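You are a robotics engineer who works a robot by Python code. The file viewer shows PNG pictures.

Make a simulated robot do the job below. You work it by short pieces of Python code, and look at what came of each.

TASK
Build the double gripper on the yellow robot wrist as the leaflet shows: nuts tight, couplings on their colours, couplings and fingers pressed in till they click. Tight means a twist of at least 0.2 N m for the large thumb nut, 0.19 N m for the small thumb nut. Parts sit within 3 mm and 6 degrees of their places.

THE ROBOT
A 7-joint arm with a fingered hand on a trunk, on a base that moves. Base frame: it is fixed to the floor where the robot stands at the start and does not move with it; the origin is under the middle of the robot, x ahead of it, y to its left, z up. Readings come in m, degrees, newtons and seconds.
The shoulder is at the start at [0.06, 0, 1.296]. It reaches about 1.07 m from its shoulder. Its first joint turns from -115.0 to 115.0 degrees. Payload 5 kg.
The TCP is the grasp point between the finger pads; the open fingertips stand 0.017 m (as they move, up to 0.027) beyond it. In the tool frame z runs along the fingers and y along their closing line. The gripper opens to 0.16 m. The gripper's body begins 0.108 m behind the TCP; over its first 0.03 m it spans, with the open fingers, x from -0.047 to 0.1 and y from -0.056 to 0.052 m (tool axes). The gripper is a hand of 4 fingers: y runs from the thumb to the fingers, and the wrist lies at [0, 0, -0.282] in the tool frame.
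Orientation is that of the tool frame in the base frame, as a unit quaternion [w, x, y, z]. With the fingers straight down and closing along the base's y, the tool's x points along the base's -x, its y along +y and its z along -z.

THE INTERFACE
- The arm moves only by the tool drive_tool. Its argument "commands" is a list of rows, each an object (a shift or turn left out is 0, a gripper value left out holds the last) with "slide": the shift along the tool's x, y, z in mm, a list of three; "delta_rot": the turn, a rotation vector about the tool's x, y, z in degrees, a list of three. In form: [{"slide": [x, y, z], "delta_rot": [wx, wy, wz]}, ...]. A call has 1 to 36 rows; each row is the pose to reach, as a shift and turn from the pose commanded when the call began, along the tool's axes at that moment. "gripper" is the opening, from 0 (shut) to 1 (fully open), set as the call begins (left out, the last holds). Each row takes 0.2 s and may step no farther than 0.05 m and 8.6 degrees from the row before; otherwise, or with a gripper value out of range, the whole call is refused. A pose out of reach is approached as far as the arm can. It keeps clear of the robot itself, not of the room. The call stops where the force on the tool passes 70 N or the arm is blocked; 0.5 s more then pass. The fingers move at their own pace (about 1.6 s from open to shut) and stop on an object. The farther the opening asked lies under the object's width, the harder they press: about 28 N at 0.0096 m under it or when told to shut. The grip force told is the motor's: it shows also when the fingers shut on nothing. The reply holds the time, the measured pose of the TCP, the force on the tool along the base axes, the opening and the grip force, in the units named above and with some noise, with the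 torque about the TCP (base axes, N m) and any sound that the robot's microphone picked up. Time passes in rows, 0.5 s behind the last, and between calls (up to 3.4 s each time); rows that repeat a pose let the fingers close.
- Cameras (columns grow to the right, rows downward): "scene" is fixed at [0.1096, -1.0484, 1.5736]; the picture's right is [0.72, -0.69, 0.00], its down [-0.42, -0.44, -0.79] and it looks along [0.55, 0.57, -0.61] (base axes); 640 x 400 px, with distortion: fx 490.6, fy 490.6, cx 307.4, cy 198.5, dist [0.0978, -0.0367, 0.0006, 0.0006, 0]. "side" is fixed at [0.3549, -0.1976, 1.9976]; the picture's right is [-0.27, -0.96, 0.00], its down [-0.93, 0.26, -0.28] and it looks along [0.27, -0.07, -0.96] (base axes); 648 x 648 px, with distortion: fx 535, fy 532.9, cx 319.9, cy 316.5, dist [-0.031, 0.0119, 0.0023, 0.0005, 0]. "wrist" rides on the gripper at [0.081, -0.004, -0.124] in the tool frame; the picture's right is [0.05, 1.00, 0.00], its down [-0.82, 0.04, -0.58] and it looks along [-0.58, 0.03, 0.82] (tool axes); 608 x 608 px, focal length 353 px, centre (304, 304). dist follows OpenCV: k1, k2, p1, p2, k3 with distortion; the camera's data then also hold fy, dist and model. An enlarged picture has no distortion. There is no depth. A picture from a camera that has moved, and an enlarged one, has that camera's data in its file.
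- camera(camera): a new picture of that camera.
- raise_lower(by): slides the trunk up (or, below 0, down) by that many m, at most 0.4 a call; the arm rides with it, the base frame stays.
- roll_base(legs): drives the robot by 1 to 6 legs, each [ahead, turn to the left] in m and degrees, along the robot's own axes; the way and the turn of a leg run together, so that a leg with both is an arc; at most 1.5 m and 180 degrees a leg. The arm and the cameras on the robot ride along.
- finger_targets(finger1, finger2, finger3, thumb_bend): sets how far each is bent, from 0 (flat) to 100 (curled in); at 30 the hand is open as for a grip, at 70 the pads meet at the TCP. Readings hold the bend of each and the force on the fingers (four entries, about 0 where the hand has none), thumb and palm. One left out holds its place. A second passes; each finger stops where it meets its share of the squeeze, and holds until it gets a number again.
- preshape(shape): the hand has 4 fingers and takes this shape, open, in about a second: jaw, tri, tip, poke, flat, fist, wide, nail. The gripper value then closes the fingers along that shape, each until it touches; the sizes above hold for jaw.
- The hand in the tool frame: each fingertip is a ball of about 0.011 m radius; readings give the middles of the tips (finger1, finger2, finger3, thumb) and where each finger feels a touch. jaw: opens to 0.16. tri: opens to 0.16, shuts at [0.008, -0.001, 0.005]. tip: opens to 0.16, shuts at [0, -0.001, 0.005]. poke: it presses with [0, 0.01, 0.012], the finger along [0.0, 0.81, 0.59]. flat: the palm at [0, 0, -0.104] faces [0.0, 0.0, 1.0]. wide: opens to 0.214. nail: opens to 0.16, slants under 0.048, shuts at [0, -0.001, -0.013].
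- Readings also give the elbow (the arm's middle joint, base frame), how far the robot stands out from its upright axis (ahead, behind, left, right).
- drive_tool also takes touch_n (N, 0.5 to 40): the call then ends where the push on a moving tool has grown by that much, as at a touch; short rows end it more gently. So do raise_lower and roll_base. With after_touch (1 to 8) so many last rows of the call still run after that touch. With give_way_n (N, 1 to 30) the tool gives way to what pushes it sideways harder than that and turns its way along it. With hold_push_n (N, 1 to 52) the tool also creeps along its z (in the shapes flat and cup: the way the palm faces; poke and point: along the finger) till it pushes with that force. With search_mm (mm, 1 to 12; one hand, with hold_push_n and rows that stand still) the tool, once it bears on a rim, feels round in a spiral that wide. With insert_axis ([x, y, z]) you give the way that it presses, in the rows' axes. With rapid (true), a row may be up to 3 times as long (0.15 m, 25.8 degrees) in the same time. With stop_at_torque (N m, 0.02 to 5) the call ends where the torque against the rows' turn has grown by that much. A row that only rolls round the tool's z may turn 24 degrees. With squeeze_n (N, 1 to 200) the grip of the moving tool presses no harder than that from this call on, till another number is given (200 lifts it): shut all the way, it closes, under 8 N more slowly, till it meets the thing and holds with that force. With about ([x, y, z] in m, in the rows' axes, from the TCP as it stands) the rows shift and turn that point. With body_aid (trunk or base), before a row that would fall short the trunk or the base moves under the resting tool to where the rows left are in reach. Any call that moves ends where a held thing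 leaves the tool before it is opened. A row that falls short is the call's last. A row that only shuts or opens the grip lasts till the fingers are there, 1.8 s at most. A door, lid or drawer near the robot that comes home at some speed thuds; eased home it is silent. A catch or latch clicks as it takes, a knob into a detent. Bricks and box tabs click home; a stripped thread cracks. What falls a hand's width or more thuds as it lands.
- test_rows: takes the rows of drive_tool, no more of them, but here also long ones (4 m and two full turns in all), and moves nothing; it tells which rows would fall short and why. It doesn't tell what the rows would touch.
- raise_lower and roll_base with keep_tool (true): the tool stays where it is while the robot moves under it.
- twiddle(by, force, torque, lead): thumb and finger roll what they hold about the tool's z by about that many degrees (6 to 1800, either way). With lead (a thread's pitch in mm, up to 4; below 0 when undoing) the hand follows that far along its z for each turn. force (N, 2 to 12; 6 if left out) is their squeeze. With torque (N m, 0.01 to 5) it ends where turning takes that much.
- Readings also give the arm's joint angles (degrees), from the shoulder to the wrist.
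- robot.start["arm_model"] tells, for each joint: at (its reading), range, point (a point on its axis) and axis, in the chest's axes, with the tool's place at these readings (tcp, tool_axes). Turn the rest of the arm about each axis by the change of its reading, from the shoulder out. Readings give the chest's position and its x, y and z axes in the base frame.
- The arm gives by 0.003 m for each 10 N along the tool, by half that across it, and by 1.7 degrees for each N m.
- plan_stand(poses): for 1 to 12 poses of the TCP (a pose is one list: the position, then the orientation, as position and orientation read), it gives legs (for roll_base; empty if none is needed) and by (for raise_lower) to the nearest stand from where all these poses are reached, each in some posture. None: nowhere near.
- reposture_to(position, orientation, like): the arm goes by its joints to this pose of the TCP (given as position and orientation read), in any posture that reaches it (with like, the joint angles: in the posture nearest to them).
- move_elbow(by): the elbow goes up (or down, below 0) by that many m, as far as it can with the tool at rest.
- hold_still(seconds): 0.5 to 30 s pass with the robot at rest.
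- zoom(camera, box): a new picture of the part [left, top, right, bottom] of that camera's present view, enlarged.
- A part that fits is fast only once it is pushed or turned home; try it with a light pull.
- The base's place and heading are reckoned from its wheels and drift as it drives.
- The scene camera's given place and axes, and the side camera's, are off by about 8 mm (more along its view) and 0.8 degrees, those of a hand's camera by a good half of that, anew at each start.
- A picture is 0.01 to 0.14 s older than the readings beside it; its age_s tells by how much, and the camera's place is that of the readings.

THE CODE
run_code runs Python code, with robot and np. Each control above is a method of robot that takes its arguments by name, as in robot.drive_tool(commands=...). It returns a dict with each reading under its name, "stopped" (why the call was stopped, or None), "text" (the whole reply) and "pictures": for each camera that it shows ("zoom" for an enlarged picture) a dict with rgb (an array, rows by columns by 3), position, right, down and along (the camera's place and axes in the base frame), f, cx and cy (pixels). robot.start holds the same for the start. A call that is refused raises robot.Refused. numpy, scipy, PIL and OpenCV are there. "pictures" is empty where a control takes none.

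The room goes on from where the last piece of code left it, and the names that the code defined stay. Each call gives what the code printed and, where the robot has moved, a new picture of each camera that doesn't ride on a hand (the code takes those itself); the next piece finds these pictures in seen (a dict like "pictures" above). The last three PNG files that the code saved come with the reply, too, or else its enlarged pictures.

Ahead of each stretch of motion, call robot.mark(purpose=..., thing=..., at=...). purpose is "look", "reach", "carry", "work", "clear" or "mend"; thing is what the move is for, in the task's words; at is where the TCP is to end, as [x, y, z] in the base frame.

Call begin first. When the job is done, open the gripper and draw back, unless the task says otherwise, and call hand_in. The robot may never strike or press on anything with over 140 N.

Request:
begin()

```text
The code runs in /workdir/runs/start0.
time: 0.0
position: [0.2662, -0.4229, 1.1261]
orientation: [0.0, 0.0, 1.0, 0.0]
ft_force: [0.1, -0.3, -1.1]
ft_torque: [0.0, -0.02, 0.0]
grip_width: 0.1599
grip_force: 0.0
shape: jaw
bend: [30.0, 30.0, 30.0, 30.0]
finger forces: [0.0, 0.0, 0.0, 0.0, 0.0, 0.0]
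fingertips: [[0.0299, 0.0899, 0.007], [-0.0001, 0.0899, 0.0072], [-0.0295, 0.0902, 0.0065], [0.0, -0.0923, 0.0037]]
joint angles: [9.5, 37.5, -68.9, 115.2, 23.7, 67.6, 152.0]
elbow: [0.2976, -0.0766, 1.5936]
trunk travel left (down, up): [-0.905, 0.085]
robot x, y, heading: [0.0006, 0.0027, 0.1]
stands out: [0.375, 0.302, 0.345, 0.532]
chest position: [0.0003, -0.0, 1.2959]
chest axes: [[1.0, 0.0, 0.0], [0.0, 1.0, 0.0001], [0.0, -0.0001, 1.0]]
at 0 s; pictures: scene, side
```

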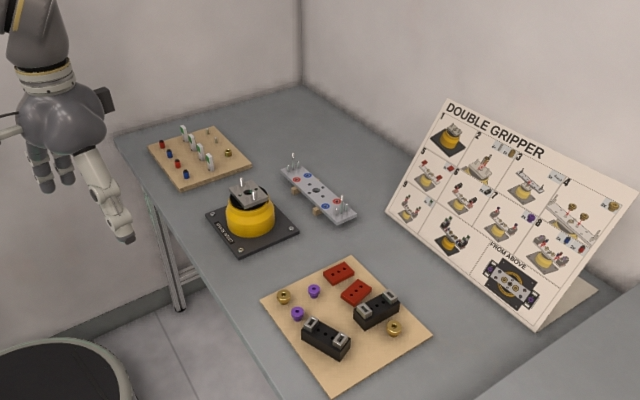

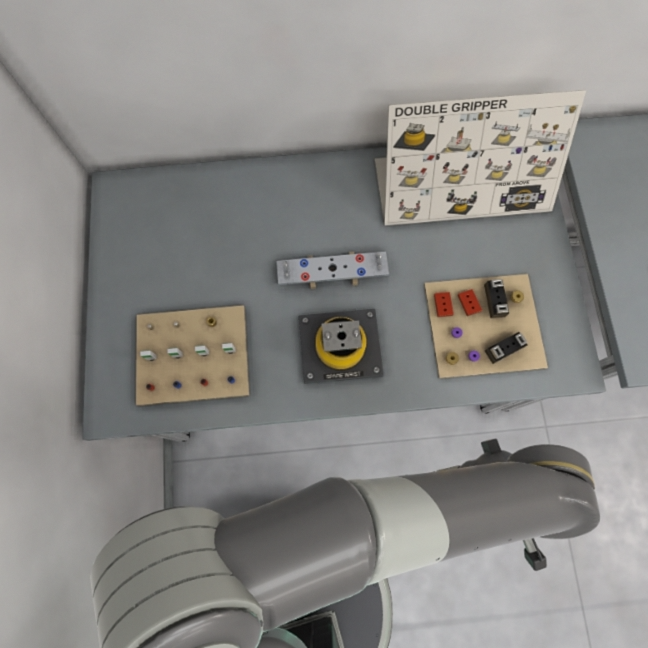

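```python
import numpy as np, cv2
from PIL import Image
def save(p,name): Image.fromarray(p['rgb']).save(name)
r=robot.zoom(camera='scene',box=[380,90,640,340]); save(r['pictures']['zoom'],'a.png'); print(r['pictures']['zoom']['rgb'].shape)
r=robot.zoom(camera='side',box=[380,85,590,230]); save(r['pictures']['zoom'],'b.png'); print(r['pictures']['zoom']['rgb'].shape)
print(robot.start.keys())
print(robot.start['arm_model'])
print(r['text'])
```

```text
(397, 640, 3)
(648, 648, 3)
dict_keys(['stopped', 'text', 'time', 'position', 'orientation', 'ft_force', 'ft_torque', 'grip_width', 'grip_force', 'shape', 'bend', 'finger forces', 'fingertips', 'joint angles', 'elbow', 'trunk travel left (down, up)', 'robot x, y, heading', 'stands out', 'chest position', 'chest axes', 'pictures', 'arm_model'])
{'at': [9.46, 37.49, -68.94, 115.23, 23.74, 67.59, 151.99], 'range': [[-112.0, 112.0], [-18.0, 155.0], [-147.0, 147.0], [2.0, 147.0], [-164.0, 164.0], [-164.0, 164.0], [-172.0, 172.0]], 'point': [[0.06, 0.0001, -0.0999], [0.06, 0.0001, 0.0001], [0.1296, -0.0115, 0.0922], [0.2972, -0.0769, 0.2984], [0.3032, -0.2015, 0.2557], [0.2658, -0.424, 0.1124], [0.2657, -0.424, 0.0424]], 'axis': [[0.0, -0.0001, -1.0], [0.1644, 0.9864, 0.0], [0.6002, -0.1, 0.7935], [0.7895, 0.2328, -0.5679], [-0.1401, -0.8325, -0.5361], [0.764, -0.4072, -0.5005], [-0.0003, 0.0001, -1.0]], 'slides': [False, False, False, False, False, False, False], 'tcp': [0.2657, -0.424, -0.1693], 'tool_axes': [[-1.0, 0.0007, 0.0003], [0.0007, 1.0, 0.0001], [-0.0003, 0.0001, -1.0]]}
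3.04 times; it has an f, cx and cy of its own
at 0 s; pictures: a.png, b.png
```

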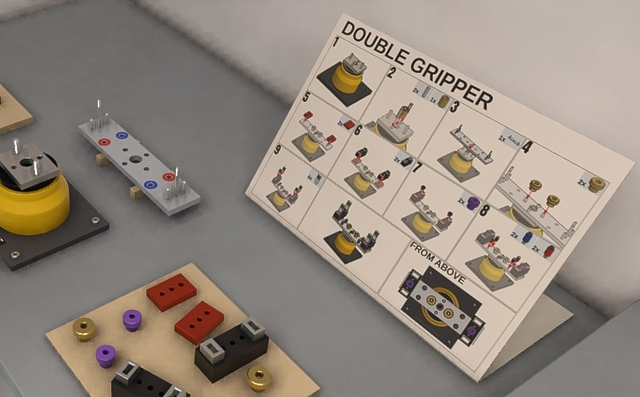

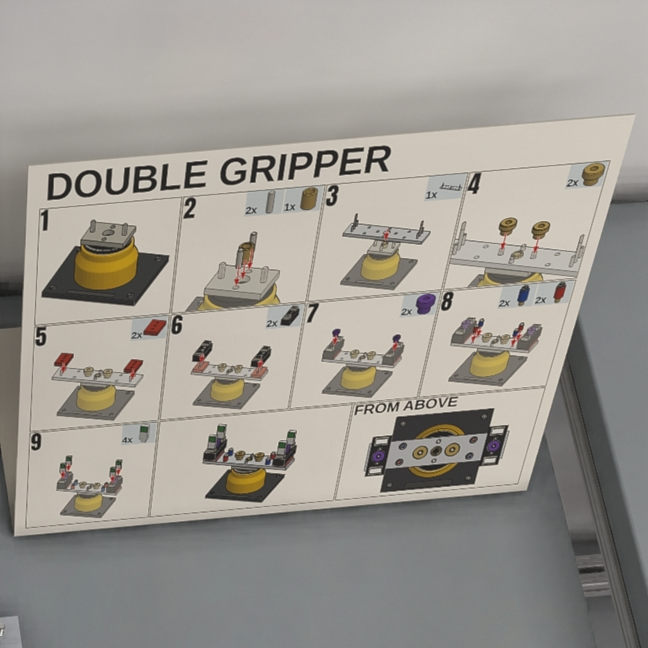

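```python
def Z(cam,box,name=None):
    p=robot.zoom(camera=cam,box=list(box))['pictures']['zoom']
    if name: save(p,name)
    return p
def up(im,k): return cv2.resize(im,None,fx=k,fy=k,interpolation=cv2.INTER_CUBIC)
def sv(im,name): Image.fromarray(im).save(name)
ims=[]
for i,b in enumerate([[385,105,490,210],[480,95,585,200],[425,130,530,235]]):
    p=Z('side',b); sv(up(p['rgb'],1.7),f'{i}.png')
```

```text
at 0 s; pictures: 0.png, 1.png, 2.png
```

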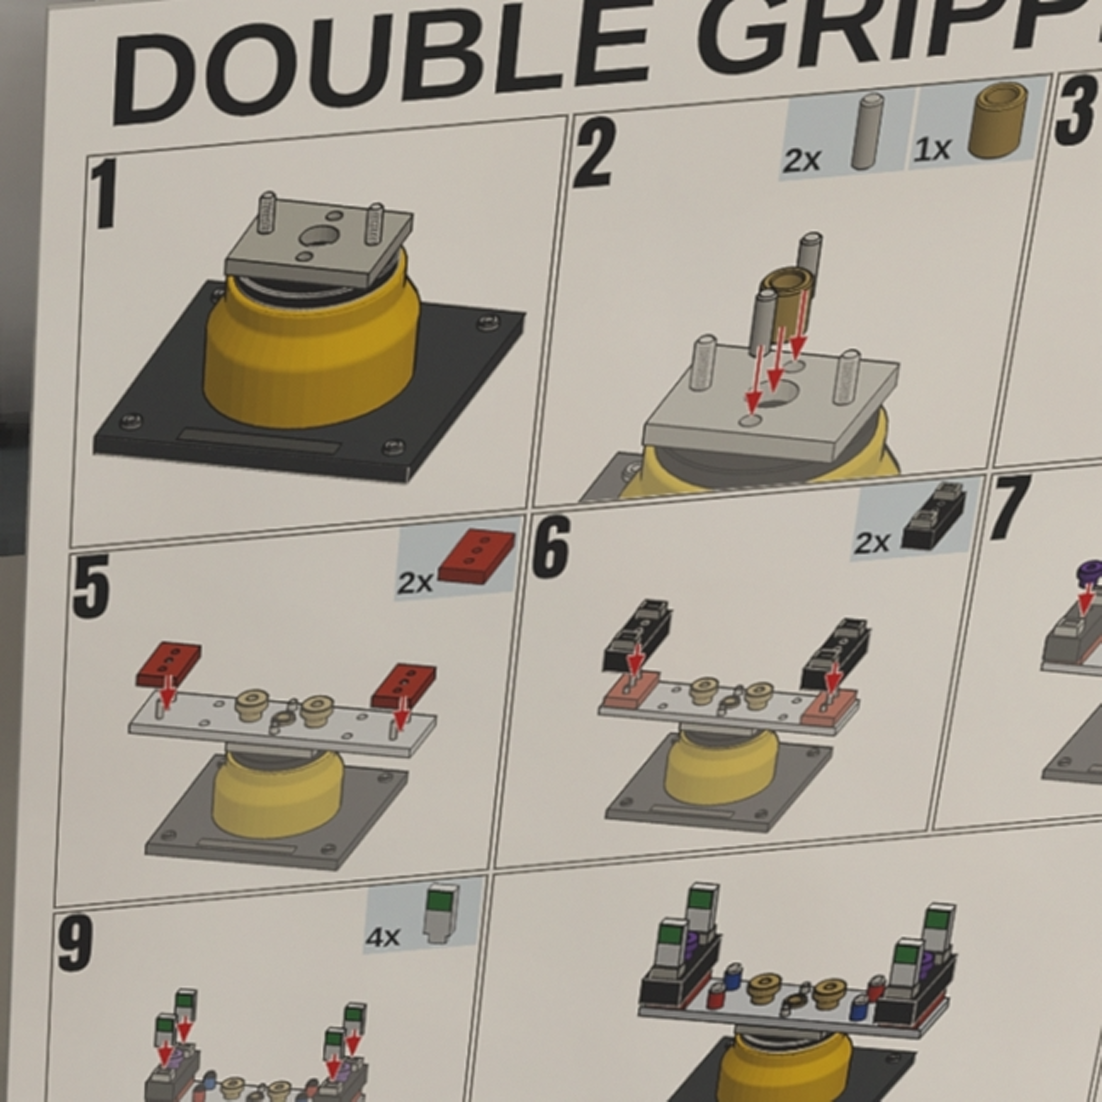

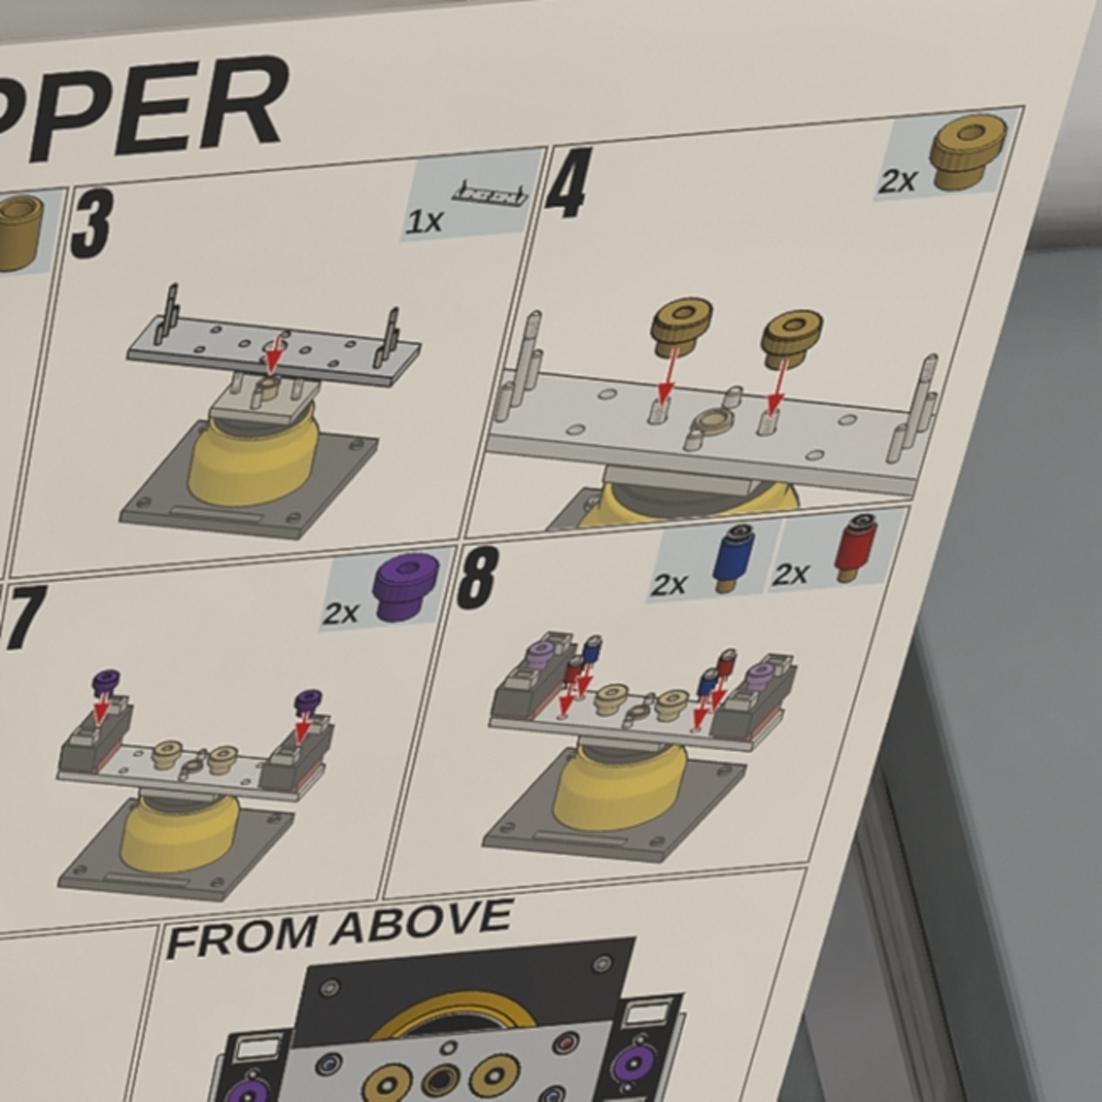

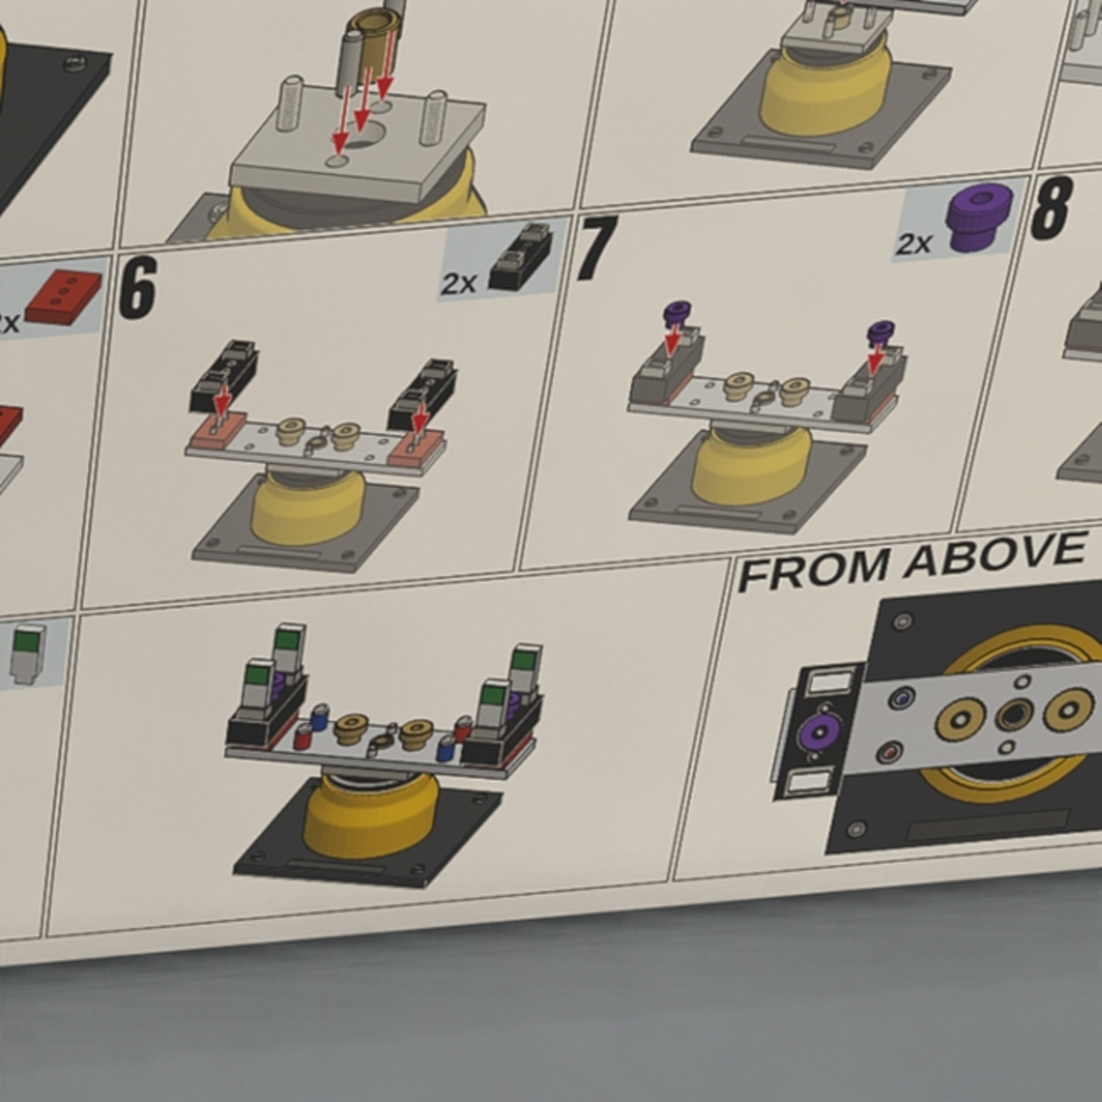

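```python
S={}
for i,(n,b) in enumerate([('left',[130,295,255,420]),('mid',[268,245,398,390]),('right',[420,262,552,394])]):
    p=Z('side',b); S[n]=p; sv(up(p['rgb'],1.7),f'{i}.png')
    print({k:v for k,v in p.items() if k!='rgb'})
```

```text
{'position': array([ 0.3549, -0.1976,  1.9976]), 'right': array([-0.2703, -0.9628,  0.    ]), 'down': array([-0.9251,  0.2597, -0.277 ]), 'along': array([ 0.2667, -0.0749, -0.9609]), 'f': 2752.4, 'cx': 981.6, 'cy': 112.1, 'age_s': 0.067}
{'position': array([ 0.3549, -0.1976,  1.9976]), 'right': array([-0.2703, -0.9628,  0.    ]), 'down': array([-0.9251,  0.2597, -0.277 ]), 'along': array([ 0.2667, -0.0749, -0.9609]), 'f': 2378.4, 'cx': 265.6, 'cy': 319.8, 'age_s': 0.067}
{'position': array([ 0.3549, -0.1976,  1.9976]), 'right': array([-0.2703, -0.9628,  0.    ]), 'down': array([-0.9251,  0.2597, -0.277 ]), 'along': array([ 0.2667, -0.0749, -0.9609]), 'f': 2602.2, 'cx': -487.1, 'cy': 268.8, 'age_s': 0.067}
at 0 s; pictures: 0.png, 1.png, 2.png
```

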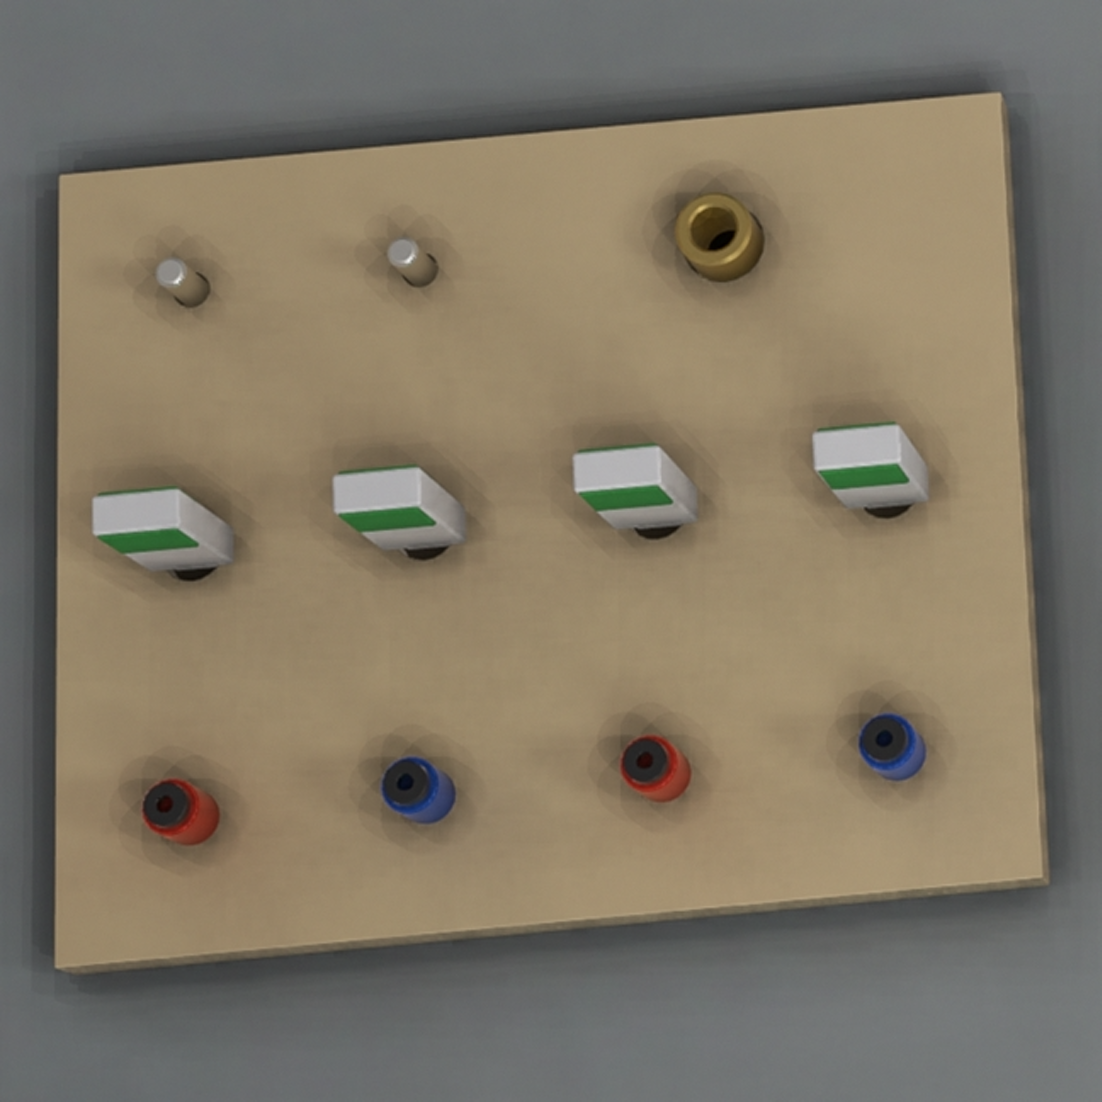

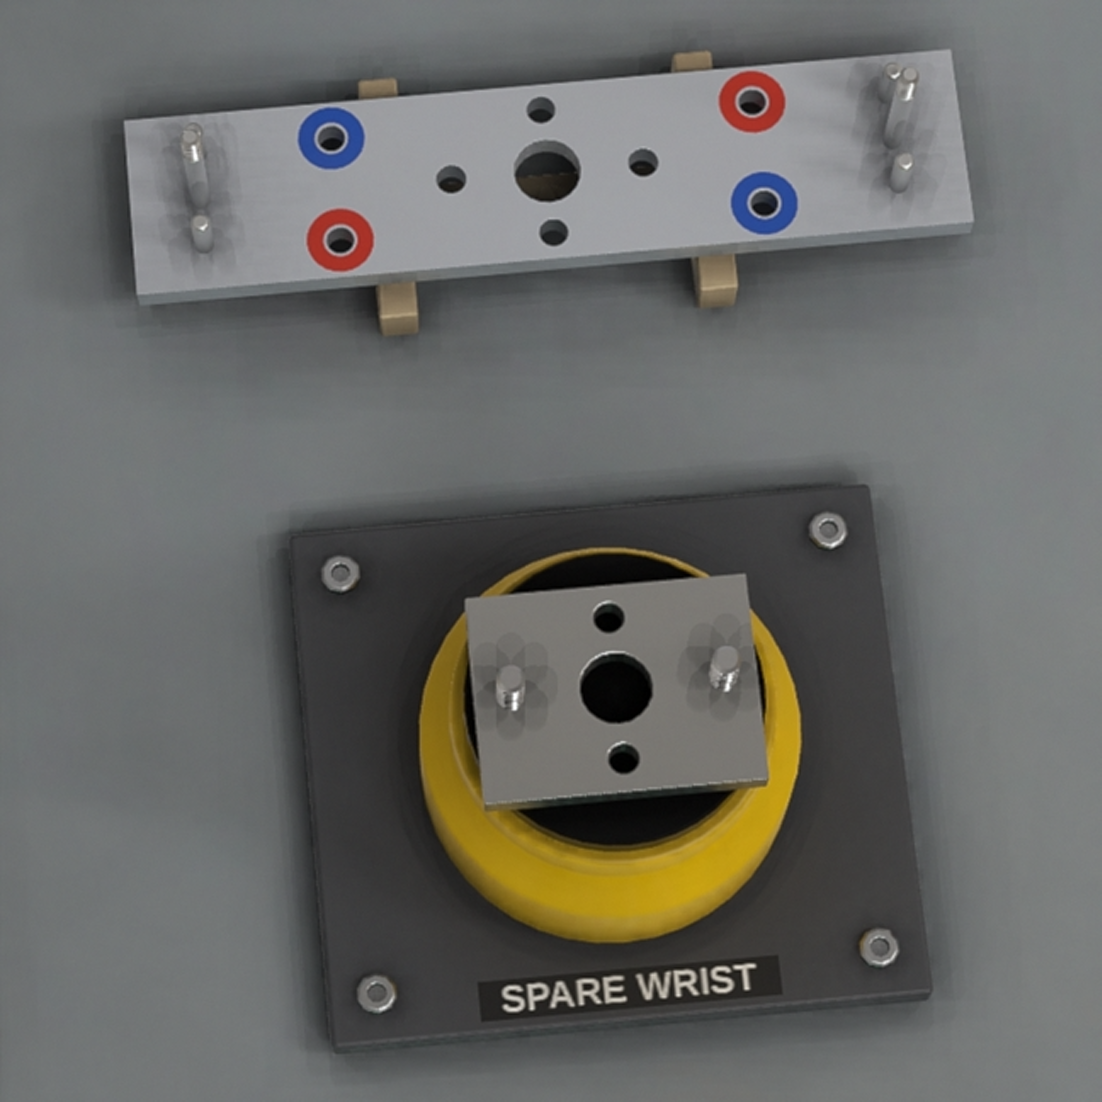

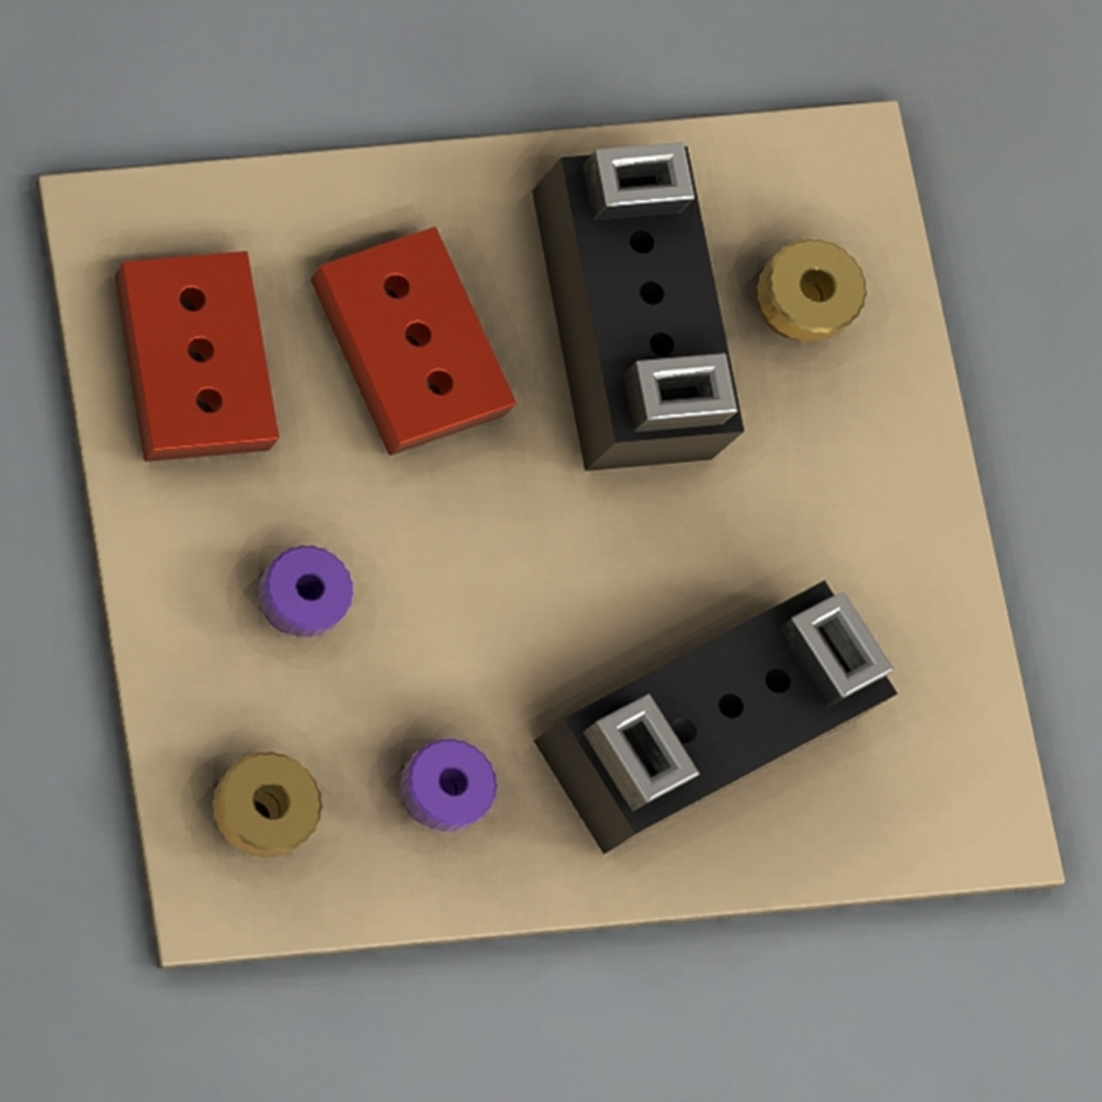

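```python
C={}
for i,(n,b) in enumerate([('left',[140,115,260,195]),('mid',[195,145,365,265]),('right',[255,250,440,400])]):
    p=Z('scene',b); C[n]=p; sv(up(p['rgb'],2),f'{i}.png')
    print({k:v for k,v in p.items() if k!='rgb'})
```

```text
{'position': array([ 0.1096, -1.0484,  1.5736]), 'right': array([ 0.7224, -0.6915,  0.    ]), 'down': array([-0.4218, -0.4407, -0.7924]), 'along': array([ 0.5479,  0.5724, -0.61  ]), 'f': 2439.9, 'cx': 849.5, 'cy': 414.0, 'age_s': 0.061}
{'position': array([ 0.1096, -1.0484,  1.5736]), 'right': array([ 0.7224, -0.6915,  0.    ]), 'down': array([-0.4218, -0.4407, -0.7924]), 'along': array([ 0.5479,  0.5724, -0.61  ]), 'f': 1625.5, 'cx': 410.0, 'cy': 176.9, 'age_s': 0.061}
{'position': array([ 0.1096, -1.0484,  1.5736]), 'right': array([ 0.7224, -0.6915,  0.    ]), 'down': array([-0.4218, -0.4407, -0.7924]), 'along': array([ 0.5479,  0.5724, -0.61  ]), 'f': 1322.6, 'cx': 213.1, 'cy': -137.8, 'age_s': 0.061}
at 0 s; pictures: 0.png, 1.png, 2.png
```

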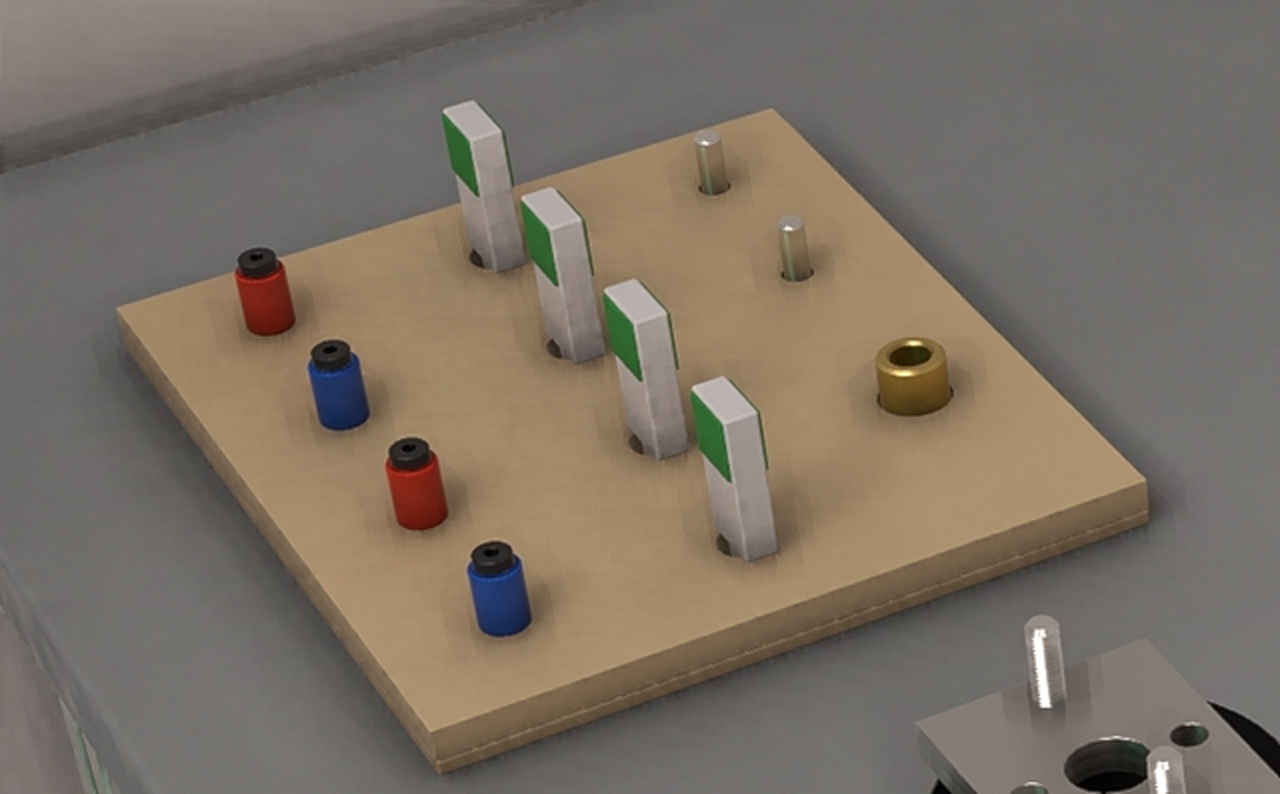

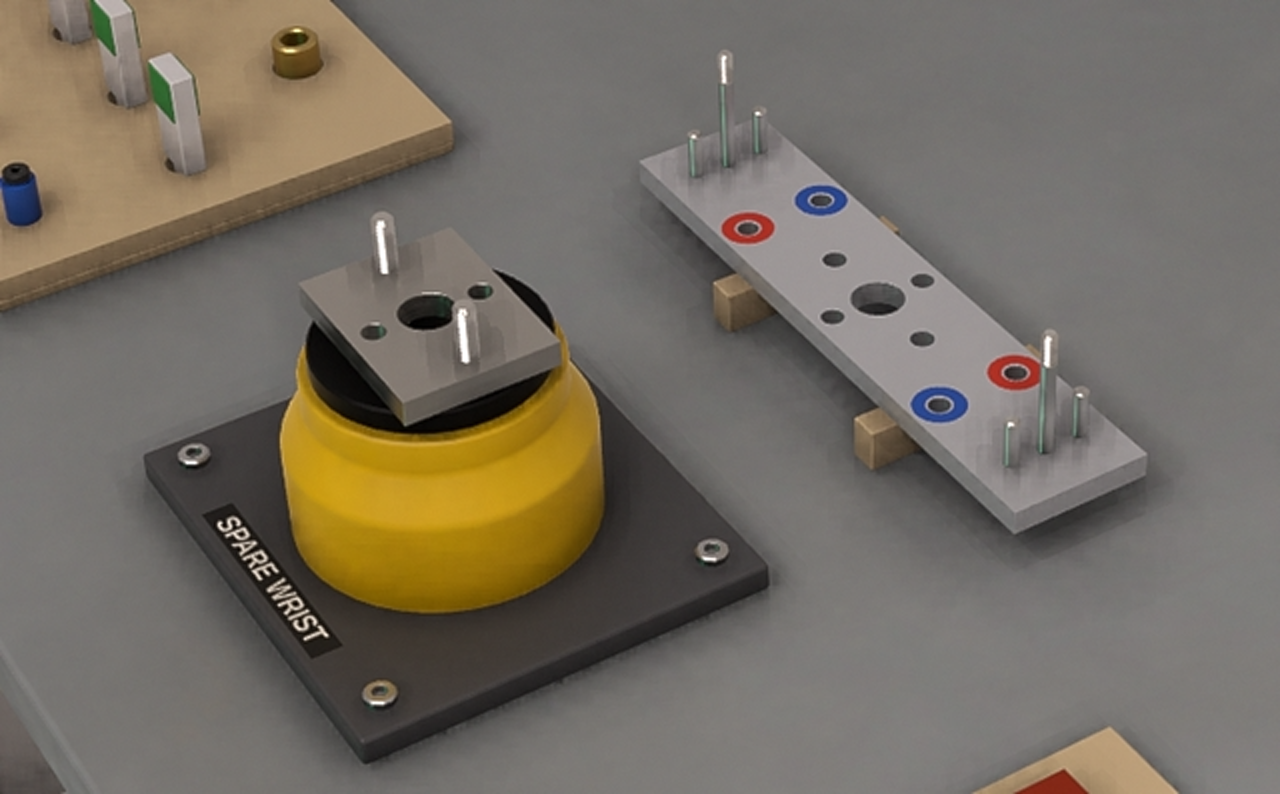

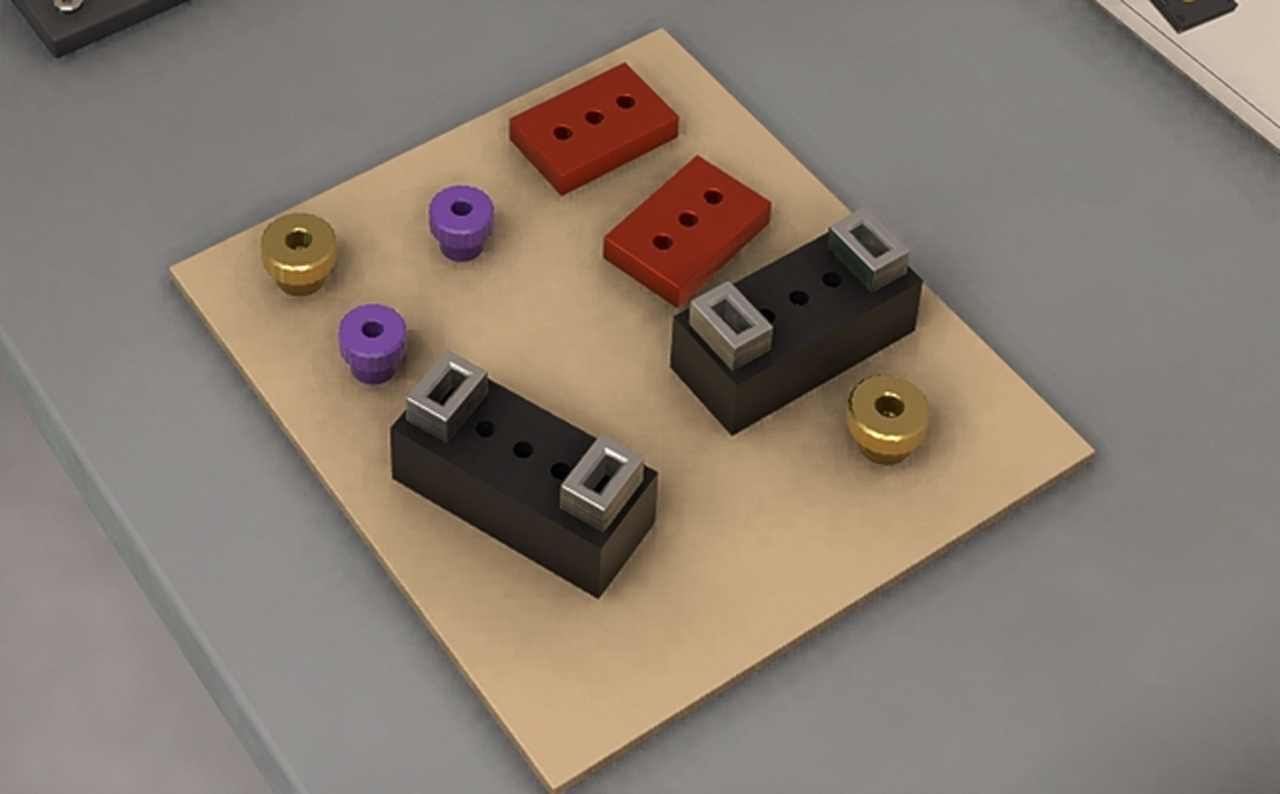

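```python
from scipy.spatial.transform import Rotation as Rot
from scipy.optimize import least_squares
np.set_printoptions(precision=4,suppress=True,linewidth=160)
def ray(p,uv,k=1):
    u=(uv[0]+.5)/k-.5; v=(uv[1]+.5)/k-.5
    d=p['along']+p['right']*(u-p['cx'])/p['f']+p['down']*(v-p['cy'])/p['f']
    return np.array(p['position']),d/np.linalg.norm(d)
def tri(rays):
    A=np.zeros((3,3));b=np.zeros(3)
    for o,d in rays:
        M=np.eye(3)-np.outer(d,d);A+=M;b+=M@o
    x=np.linalg.solve(A,b)
    return x,[np.linalg.norm(np.cross(x-o,d)) for o,d in rays]
obs={
'left':{'d1':((170,273),(707,137)),'d2':((402,253),(791,222)),'bush':((713,227),(910,354)),
'f1':((137,512),(465,111)),'f2':((376,489),(544,198)),'f3':((617,467),(627,291)),'f4':((856,446),(715,388)),
'c1':((165,804),(257,257)),'c2':((405,782),(330,350)),'c3':((645,760),(408,448)),'c4':((884,738),(492,553)),
'bFL':((60,175),(773,109)),'bFR':((1001,93),(1146,478)),'bNR':((1048,877),(435,731)),'bNL':((55,967),(118,309))},
'mid':{'pFL':((124,121),(765,117)),'pFR':((950,49),(1146,455)),'pNR':((973,221),(1016,514)),'pNL':((138,295),(640,162)),
'pC':((547,171),(878,298)),'pF':((540,110),(922,280)),'pN':((553,232),(832,317)),'pL':((451,179),(834,259)),'pR':((643,162),(922,339)),
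'blueL':((331,138),(820,200)),'redL':((340,240),(748,228)),'redR':((752,101),(1015,372)),'blueR':((764,203),(939,404)),
'wFL':((466,598),(451,228)),'wFR':((746,574),(560,342)),'wNR':((768,781),(405,404)),'wNL':((485,804),(300,286)),
'wC':((616,687),(428,312)),'wF':((608,617),(480,291)),'wN':((623,758),(373,331)),'stL':((510,678),(381,218)),'stR':((725,659),(462,306)),
'scFR':((827,529),(711,549)),'scNR':((879,946),(379,692)),'scNL':((376,993),(193,454)),
'pstL':((191,133),(724,55)),'pstR':((909,76),(1049,335)),'ppNL':((200,222),(693,134)),'ppNR':((904,161),(1010,424)),'ppFR':((892,71),(1081,392))},
'right':{'s1F':((192,298),(625,102)),'s1C':((201,349),(594,117)),'s1N':((209,401),(562,133)),
's2F':((396,286),(713,196)),'s2C':((418,333),(688,219)),'s2N':((440,381),(662,242)),
'g1F':((642,242),(832,279)),'g1C':((652,293),(799,298)),'g1N':((662,344),(765,316)),
'g2L':((684,731),(485,428)),'g2C':((731,706),(523,449)),'g2R':((778,681),(560,470)),
'L1':((817,285),(888,405)),'L2':((271,800),(298,239)),'n1':((310,587),(461,208)),'n2':((453,781),(372,329)),
'tFL':((39,176),(661,28)),'tFR':((898,101),(1095,451)),'tNR':((1065,882),(553,790)),'tNL':((161,965),(169,269)),
'g1sF':((643,175),(868,239)),'g1sN':((686,388),(731,311)),'g2sL':((647,748),(447,386)),'g2sR':((843,645),(603,472))}}
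P0={}
for g in obs:
    for n,(a,b) in obs[g].items():
        x,e=tri([ray(S[g],a,1.7),ray(C[g],b,2)]); P0[n]=x; print(n,x,round(e[0]*2000,1))
w=robot.camera(camera='wrist'); pw=w['pictures']['wrist']; save(pw,'w.png'); print({k:v for k,v in pw.items() if k!='rgb'})
```

```text
d1 [0.7674 0.0816 0.8488] 23.9
d2 [0.7567 0.0236 0.8487] 23.9
bush [ 0.7425 -0.0536  0.8451] 22.6
f1 [0.6979 0.0931 0.8806] 21.8
f2 [0.6876 0.036  0.8801] 21.1
f3 [ 0.6768 -0.0217  0.8799] 20.4
f4 [ 0.6659 -0.0792  0.8801] 20.1
c1 [0.6324 0.1069 0.8534] 22.7
c2 [0.6215 0.0493 0.8531] 22.1
c3 [ 0.6107 -0.0086  0.853 ] 21.6
c4 [ 0.6001 -0.0664  0.8525] 21.3
bFL [0.8074 0.1083 0.8318] 24.5
bFR [ 0.7622 -0.1324  0.832 ] 23.0
bNR [ 0.56   -0.0954  0.8307] 22.3
bNL [0.6054 0.147  0.83  ] 23.2
pFL [ 0.844  -0.2328  0.8435] 24.4
pFR [ 0.7961 -0.4838  0.8435] 20.4
pNR [ 0.7406 -0.4733  0.8427] 20.4
pNL [ 0.7871 -0.2222  0.8438] 22.6
pC [ 0.7916 -0.3528  0.8442] 21.9
pF [ 0.8114 -0.3563  0.8443] 21.9
pN [ 0.7719 -0.3489  0.8437] 21.2
pL [ 0.7969 -0.3237  0.8445] 21.7
pR [ 0.7863 -0.3818  0.8439] 21.2
blueL [ 0.8198 -0.2919  0.8447] 21.9
redL [ 0.7871 -0.2858  0.8443] 22.0
redR [ 0.7961 -0.4197  0.8445] 21.0
blueR [ 0.7632 -0.4134  0.8442] 20.9
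wFL [ 0.6488 -0.2858  0.9133] 19.2
wFR [ 0.634  -0.3628  0.9136] 18.6
wNR [ 0.5766 -0.3517  0.9123] 19.7
wNL [ 0.5914 -0.2748  0.9118] 19.3
wC [ 0.6128 -0.3187  0.9133] 18.8
wF [ 0.6326 -0.3222  0.9138] 18.8
wN [ 0.5928 -0.3147  0.9137] 18.5
stL [ 0.618  -0.2893  0.9346] 18.5
stR [ 0.6071 -0.347   0.9342] 17.9
scFR [ 0.6622 -0.4031  0.8303] 19.9
scNR [ 0.5364 -0.3796  0.8296] 18.7
scNL [ 0.5634 -0.2343  0.8295] 20.0
pstL [ 0.8114 -0.2484  0.8956] 19.9
pstR [ 0.7719 -0.4569  0.8947] 20.0
ppNL [ 0.7963 -0.2453  0.8642] 21.1
ppNR [ 0.7576 -0.4543  0.8623] 19.1
ppFR [ 0.7868 -0.4599  0.8632] 20.6
s1F [ 0.6545 -0.5776  0.8332] 18.6
s1C [ 0.6398 -0.575   0.8335] 18.7
s1N [ 0.6251 -0.5721  0.8332] 18.7
s2F [ 0.6424 -0.6333  0.8335] 18.6
s2C [ 0.6277 -0.6343  0.8333] 18.1
s2N [ 0.6128 -0.6352  0.8333] 17.7
g1F [ 0.632  -0.6969  0.8494] 18.0
g1C [ 0.6174 -0.6942  0.849 ] 17.8
g1N [ 0.6028 -0.6913  0.8492] 17.5
g2L [ 0.5001 -0.6575  0.8487] 16.8
g2C [ 0.5031 -0.6721  0.8486] 16.9
g2R [ 0.5059 -0.6866  0.8489] 16.7
L1 [ 0.6086 -0.7417  0.8422] 17.3
L2 [ 0.5135 -0.5476  0.8414] 17.5
n1 [ 0.566  -0.5779  0.8415] 18.0
n2 [ 0.5051 -0.5962  0.8411] 17.3
tFL [ 0.7037 -0.5521  0.8215] 19.3
tFR [ 0.6582 -0.7942  0.8218] 17.9
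tNR [ 0.4363 -0.7524  0.82  ] 15.9
tNL [ 0.482  -0.5104  0.8193] 17.8
g1sF [ 0.6473 -0.6994  0.8603] 17.8
g1sN [ 0.5871 -0.6879  0.8616] 18.1
g2sL [ 0.4972 -0.6422  0.8592] 16.8
g2sR [ 0.5091 -0.7022  0.86  ] 16.8
{'position': array([ 0.1841, -0.4281,  1.2498]), 'right': array([-0.0503,  0.9987,  0.0007]), 'down': array([0.8164, 0.0407, 0.576 ]), 'along': array([ 0.5753,  0.0295, -0.8174]), 'f': 353.2, 'cx': 304.0, 'cy': 304.0, 'age_s': 0.018}
at 0 s; pictures: w.png
```

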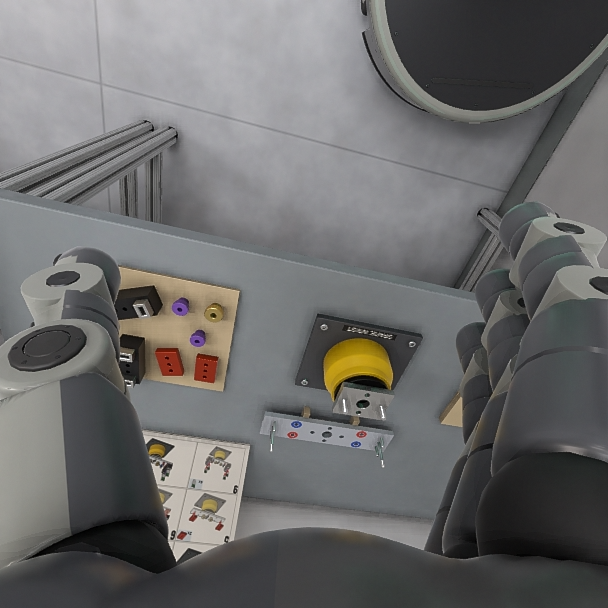

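```python
AM=robot.start['arm_model']
q_at=np.array(AM['at']); RNG=np.array(AM['range']); PT=np.array(AM['point']); AX=np.array(AM['axis']); AX/=np.linalg.norm(AX,axis=1)[:,None]
print(AM['tool_axes'])
R_at=Rot.from_matrix(np.array(AM['tool_axes']).T).as_matrix()
def fk(q,full=False):
    R=np.eye(3);t=np.zeros(3);pts=[];axs=[]
    for i in range(7):
        pts.append(R@PT[i]+t);axs.append(R@AX[i])
        Ri=Rot.from_rotvec(AX[i]*np.radians(q[i]-q_at[i])).as_matrix()
        t=t+R@(PT[i]-Ri@PT[i]);R=R@Ri
    p=R@np.array(AM['tcp'])+t;Rt=R@R_at
    return (p,Rt,np.array(pts),np.array(axs)) if full else (p,Rt)
Rdown=np.diag([-1.,1,-1])
def Rz(a): return Rot.from_euler('z',a,degrees=True).as_matrix()
def RY(psi): return Rz(psi)@Rdown
def quat(R):
    x,y,z,w=Rot.from_matrix(R).as_quat(); return [float(w),float(x),float(y),float(z)]
def q2R(q): return Rot.from_quat([q[1],q[2],q[3],q[0]]).as_matrix()
def ik(p,R,q0,it=60):
    q=np.array(q0,float)
    for _ in range(it):
        pp,Rr,pts,axs=fk(q,True)
        e=np.r_[p-pp,0.3*Rot.from_matrix(R@Rr.T).as_rotvec()]
        if np.linalg.norm(e)<1e-5:break
        J=np.vstack([np.cross(axs,pp-pts).T,0.3*axs.T])
        dq=J.T@np.linalg.solve(J@J.T+1e-4*np.eye(6),e)
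        q+=np.degrees(dq*min(1,0.2/np.abs(dq).max()))
    return q,np.linalg.norm(e)
print(fk([0,45,0,100,0,45,0]))
for psi in [0,-90,90,180]:
    print(psi,ik(np.array([0.55,0,-0.35]),RY(psi),[0,45,0,100,0,45,0]))
poses=[]
for n,psi in [('d1',-10.6),('c1',-10.6),('pC',-100.6),('L1',-10.6),('wC',-10.6),('wC',-100.6),('g2C',-70),('bush',-100.6)]:
    poses.append([float(v) for v in P0[n]+[0,0,0.005]]+quat(RY(psi)))
print(robot.plan_stand(poses=poses)['text'])
```

```text
[[-1.0, 0.0007, 0.0003], [0.0007, 1.0, 0.0001], [-0.0003, 0.0001, -1.0]]
(array([ 0.6042,  0.0358, -0.3326]), array([[ 0.3624,  0.9305, -0.0538],
       [ 0.9267, -0.3536,  0.1269],
       [ 0.0991, -0.0959, -0.9905]]))
0 (array([ 15.3283,  42.3099,  18.1196, 113.337 , -34.5658,  32.8209, -76.6924]), np.float64(1.1419736687181552e-06))
-90 (array([ -0.664 ,  40.6903,  -0.7849, 113.3199,  -6.502 ,  30.1185,  -8.6377]), np.float64(2.067533156121085e-06))
90 (array([-34.2795,  50.2523, -41.5539, 113.327 ,  43.1565,  44.871 , 125.111 ]), np.float64(6.347071967899829e-06))
180 (array([-17.4805,  42.8346, -20.7237, 113.3131,  21.0808,  33.6735,  56.879 ]), np.float64(9.361625011663854e-06))
legs: [[0.0, -45.0], [0.3182, 0.0], [0.0, 45.0]]
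by: 0.0
at 0 s; pictures: scene, side
```

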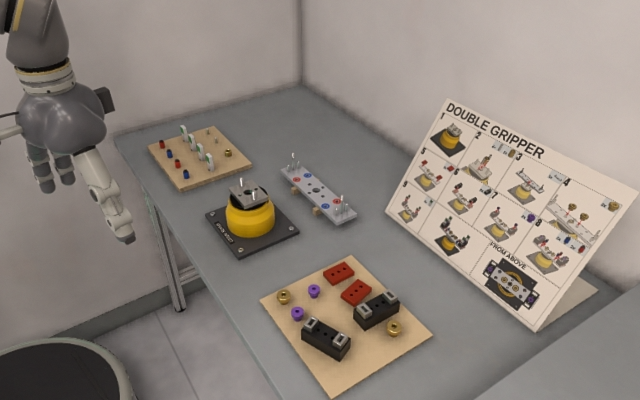

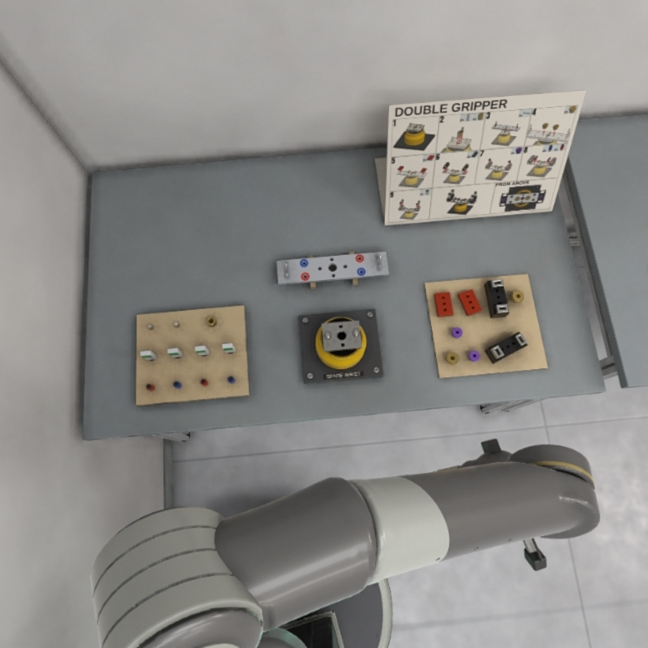

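```python
rs=[robot.camera(camera='wrist') for _ in range(8)]
print(rs[0].keys()); print(rs[0]['text'])
for r in rs: print(r['pictures']['wrist']['position'],r['pictures']['wrist']['along'],r.get('position'),r.get('robot x, y, heading'))
def onplane(p,uv,z,k=1):
    o,d=ray(p,uv,k); return o+d*(z-o[2])/d[2]
Uu=np.array([-0.184,-0.983,0]);Vv=np.array([0.983,-0.184,0])
ps=robot.camera(camera='side')['pictures']['side']
for uv in [(88,170),(83,440),(604,392),(385,225),(552,212)]:
    x=onplane(ps,uv,0.817); print(uv,x,x@Uu,x@Vv)
W0=[Z('wrist',[250,305,430,485],'0.png'),Z('wrist',[105,255,250,400],'1.png')]
```

```text
dict_keys(['stopped', 'text', 'taken', 'pictures'])
taken
[ 0.1841 -0.4281  1.2498] [ 0.5753  0.0295 -0.8174] None None
[ 0.1841 -0.4281  1.2498] [ 0.5753  0.0295 -0.8174] None None
[ 0.1841 -0.4281  1.2498] [ 0.5753  0.0295 -0.8174] None None
[ 0.1841 -0.4281  1.2498] [ 0.5753  0.0295 -0.8174] None None
[ 0.1841 -0.4281  1.2498] [ 0.5753  0.0295 -0.8174] None None
[ 0.1841 -0.4281  1.2498] [ 0.5753  0.0295 -0.8174] None None
[ 0.1841 -0.4281  1.2498] [ 0.5753  0.0295 -0.8174] None None
[ 0.1841 -0.4281  1.2498] [ 0.5753  0.0295 -0.8174] None None
(88, 170) [1.2049 0.1643 0.817 ] -0.38322483871424545 1.1541477738240213
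(83, 440) [0.554  0.2763 0.817 ] -0.37354322860713374 0.49374910200851
(604, 392) [ 0.3462 -0.8464  0.817 ] 0.7682897615291471 0.4960251435897682
(385, 225) [ 0.8615 -0.5032  0.817 ] 0.3361279350962197 0.9394826145937849
(552, 212) [ 0.7847 -0.905   0.817 ] 0.7452022681846621 0.9378906367634742
at 0 s; pictures: 0.png, 1.png
```

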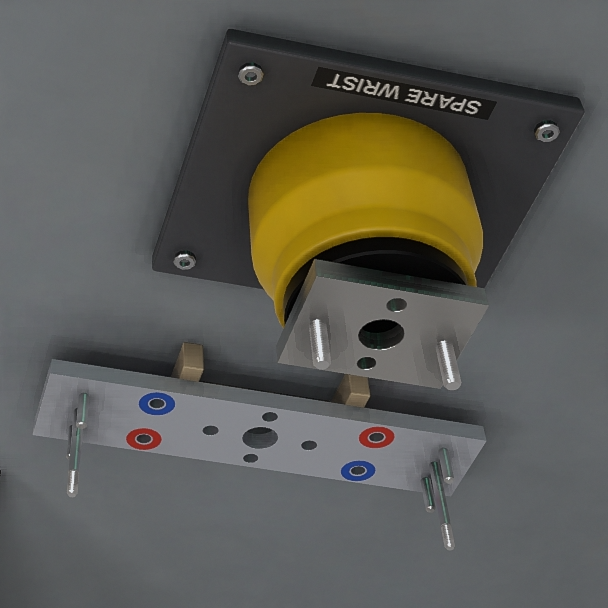

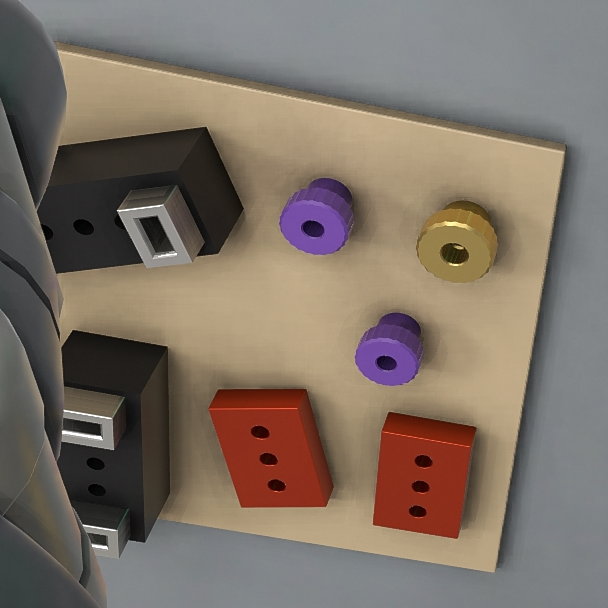

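```python
import pickle,time
def mosaic(cam,x0,y0,x1,y1,tw,th,F):
    tiles=[]
    nx=int(np.ceil((x1-x0-tw)/(tw*0.9)))+1; ny=int(np.ceil((y1-y0-th)/(th*0.9)))+1
    for yy in np.linspace(y0,y1-th,ny):
        for xx in np.linspace(x0,x1-tw,nx):
            tiles.append(Z(cam,[int(xx),int(yy),int(xx)+tw,int(yy)+th]))
    ext=np.array([[(-t['cx'])/t['f'],(-t['cy'])/t['f'],(t['rgb'].shape[1]-t['cx'])/t['f'],(t['rgb'].shape[0]-t['cy'])/t['f']] for t in tiles])
    a,b=ext[:,0].min(),ext[:,1].min(); Wd=int((ext[:,2].max()-a)*F);H=int((ext[:,3].max()-b)*F)
    cx,cy=-a*F,-b*F
    acc=np.zeros((H,Wd,3),np.float32);ww=np.zeros((H,Wd),np.float32)
    for t in tiles:
        s=F/t['f'];M=np.array([[s,0,cx-s*t['cx']],[0,s,cy-s*t['cy']]])
        m=np.zeros(t['rgb'].shape[:2],np.float32);m[3:-3,3:-3]=1
        m=cv2.warpAffine(m,M,(Wd,H));acc+=cv2.warpAffine(t['rgb'].astype(np.float32),M,(Wd,H),flags=cv2.INTER_CUBIC)*m[...,None];ww+=m
    p=dict(tiles[0]);p.update(rgb=np.clip(acc/np.maximum(ww,1e-6)[...,None],0,255).astype(np.uint8),f=F,cx=cx,cy=cy)
    return p
t=time.time()
BS=mosaic('side',125,240,560,415,108,108,3200.)
BC=mosaic('scene',140,115,440,400,107,67,2950.)
BW=mosaic('wrist',105,255,465,485,102,102,2100.)
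print(time.time()-t,BS['rgb'].shape,BC['rgb'].shape,BW['rgb'].shape)
pickle.dump((BS,BC,BW),open('big.pkl','wb'))
save(BS,'0.png');save(BC,'1.png');save(BW,'2.png')
```

```text
42.09379696846008 (1057, 2617, 3) (1695, 1800, 3) (1367, 2140, 3)
at 0 s; pictures: 1.png
```

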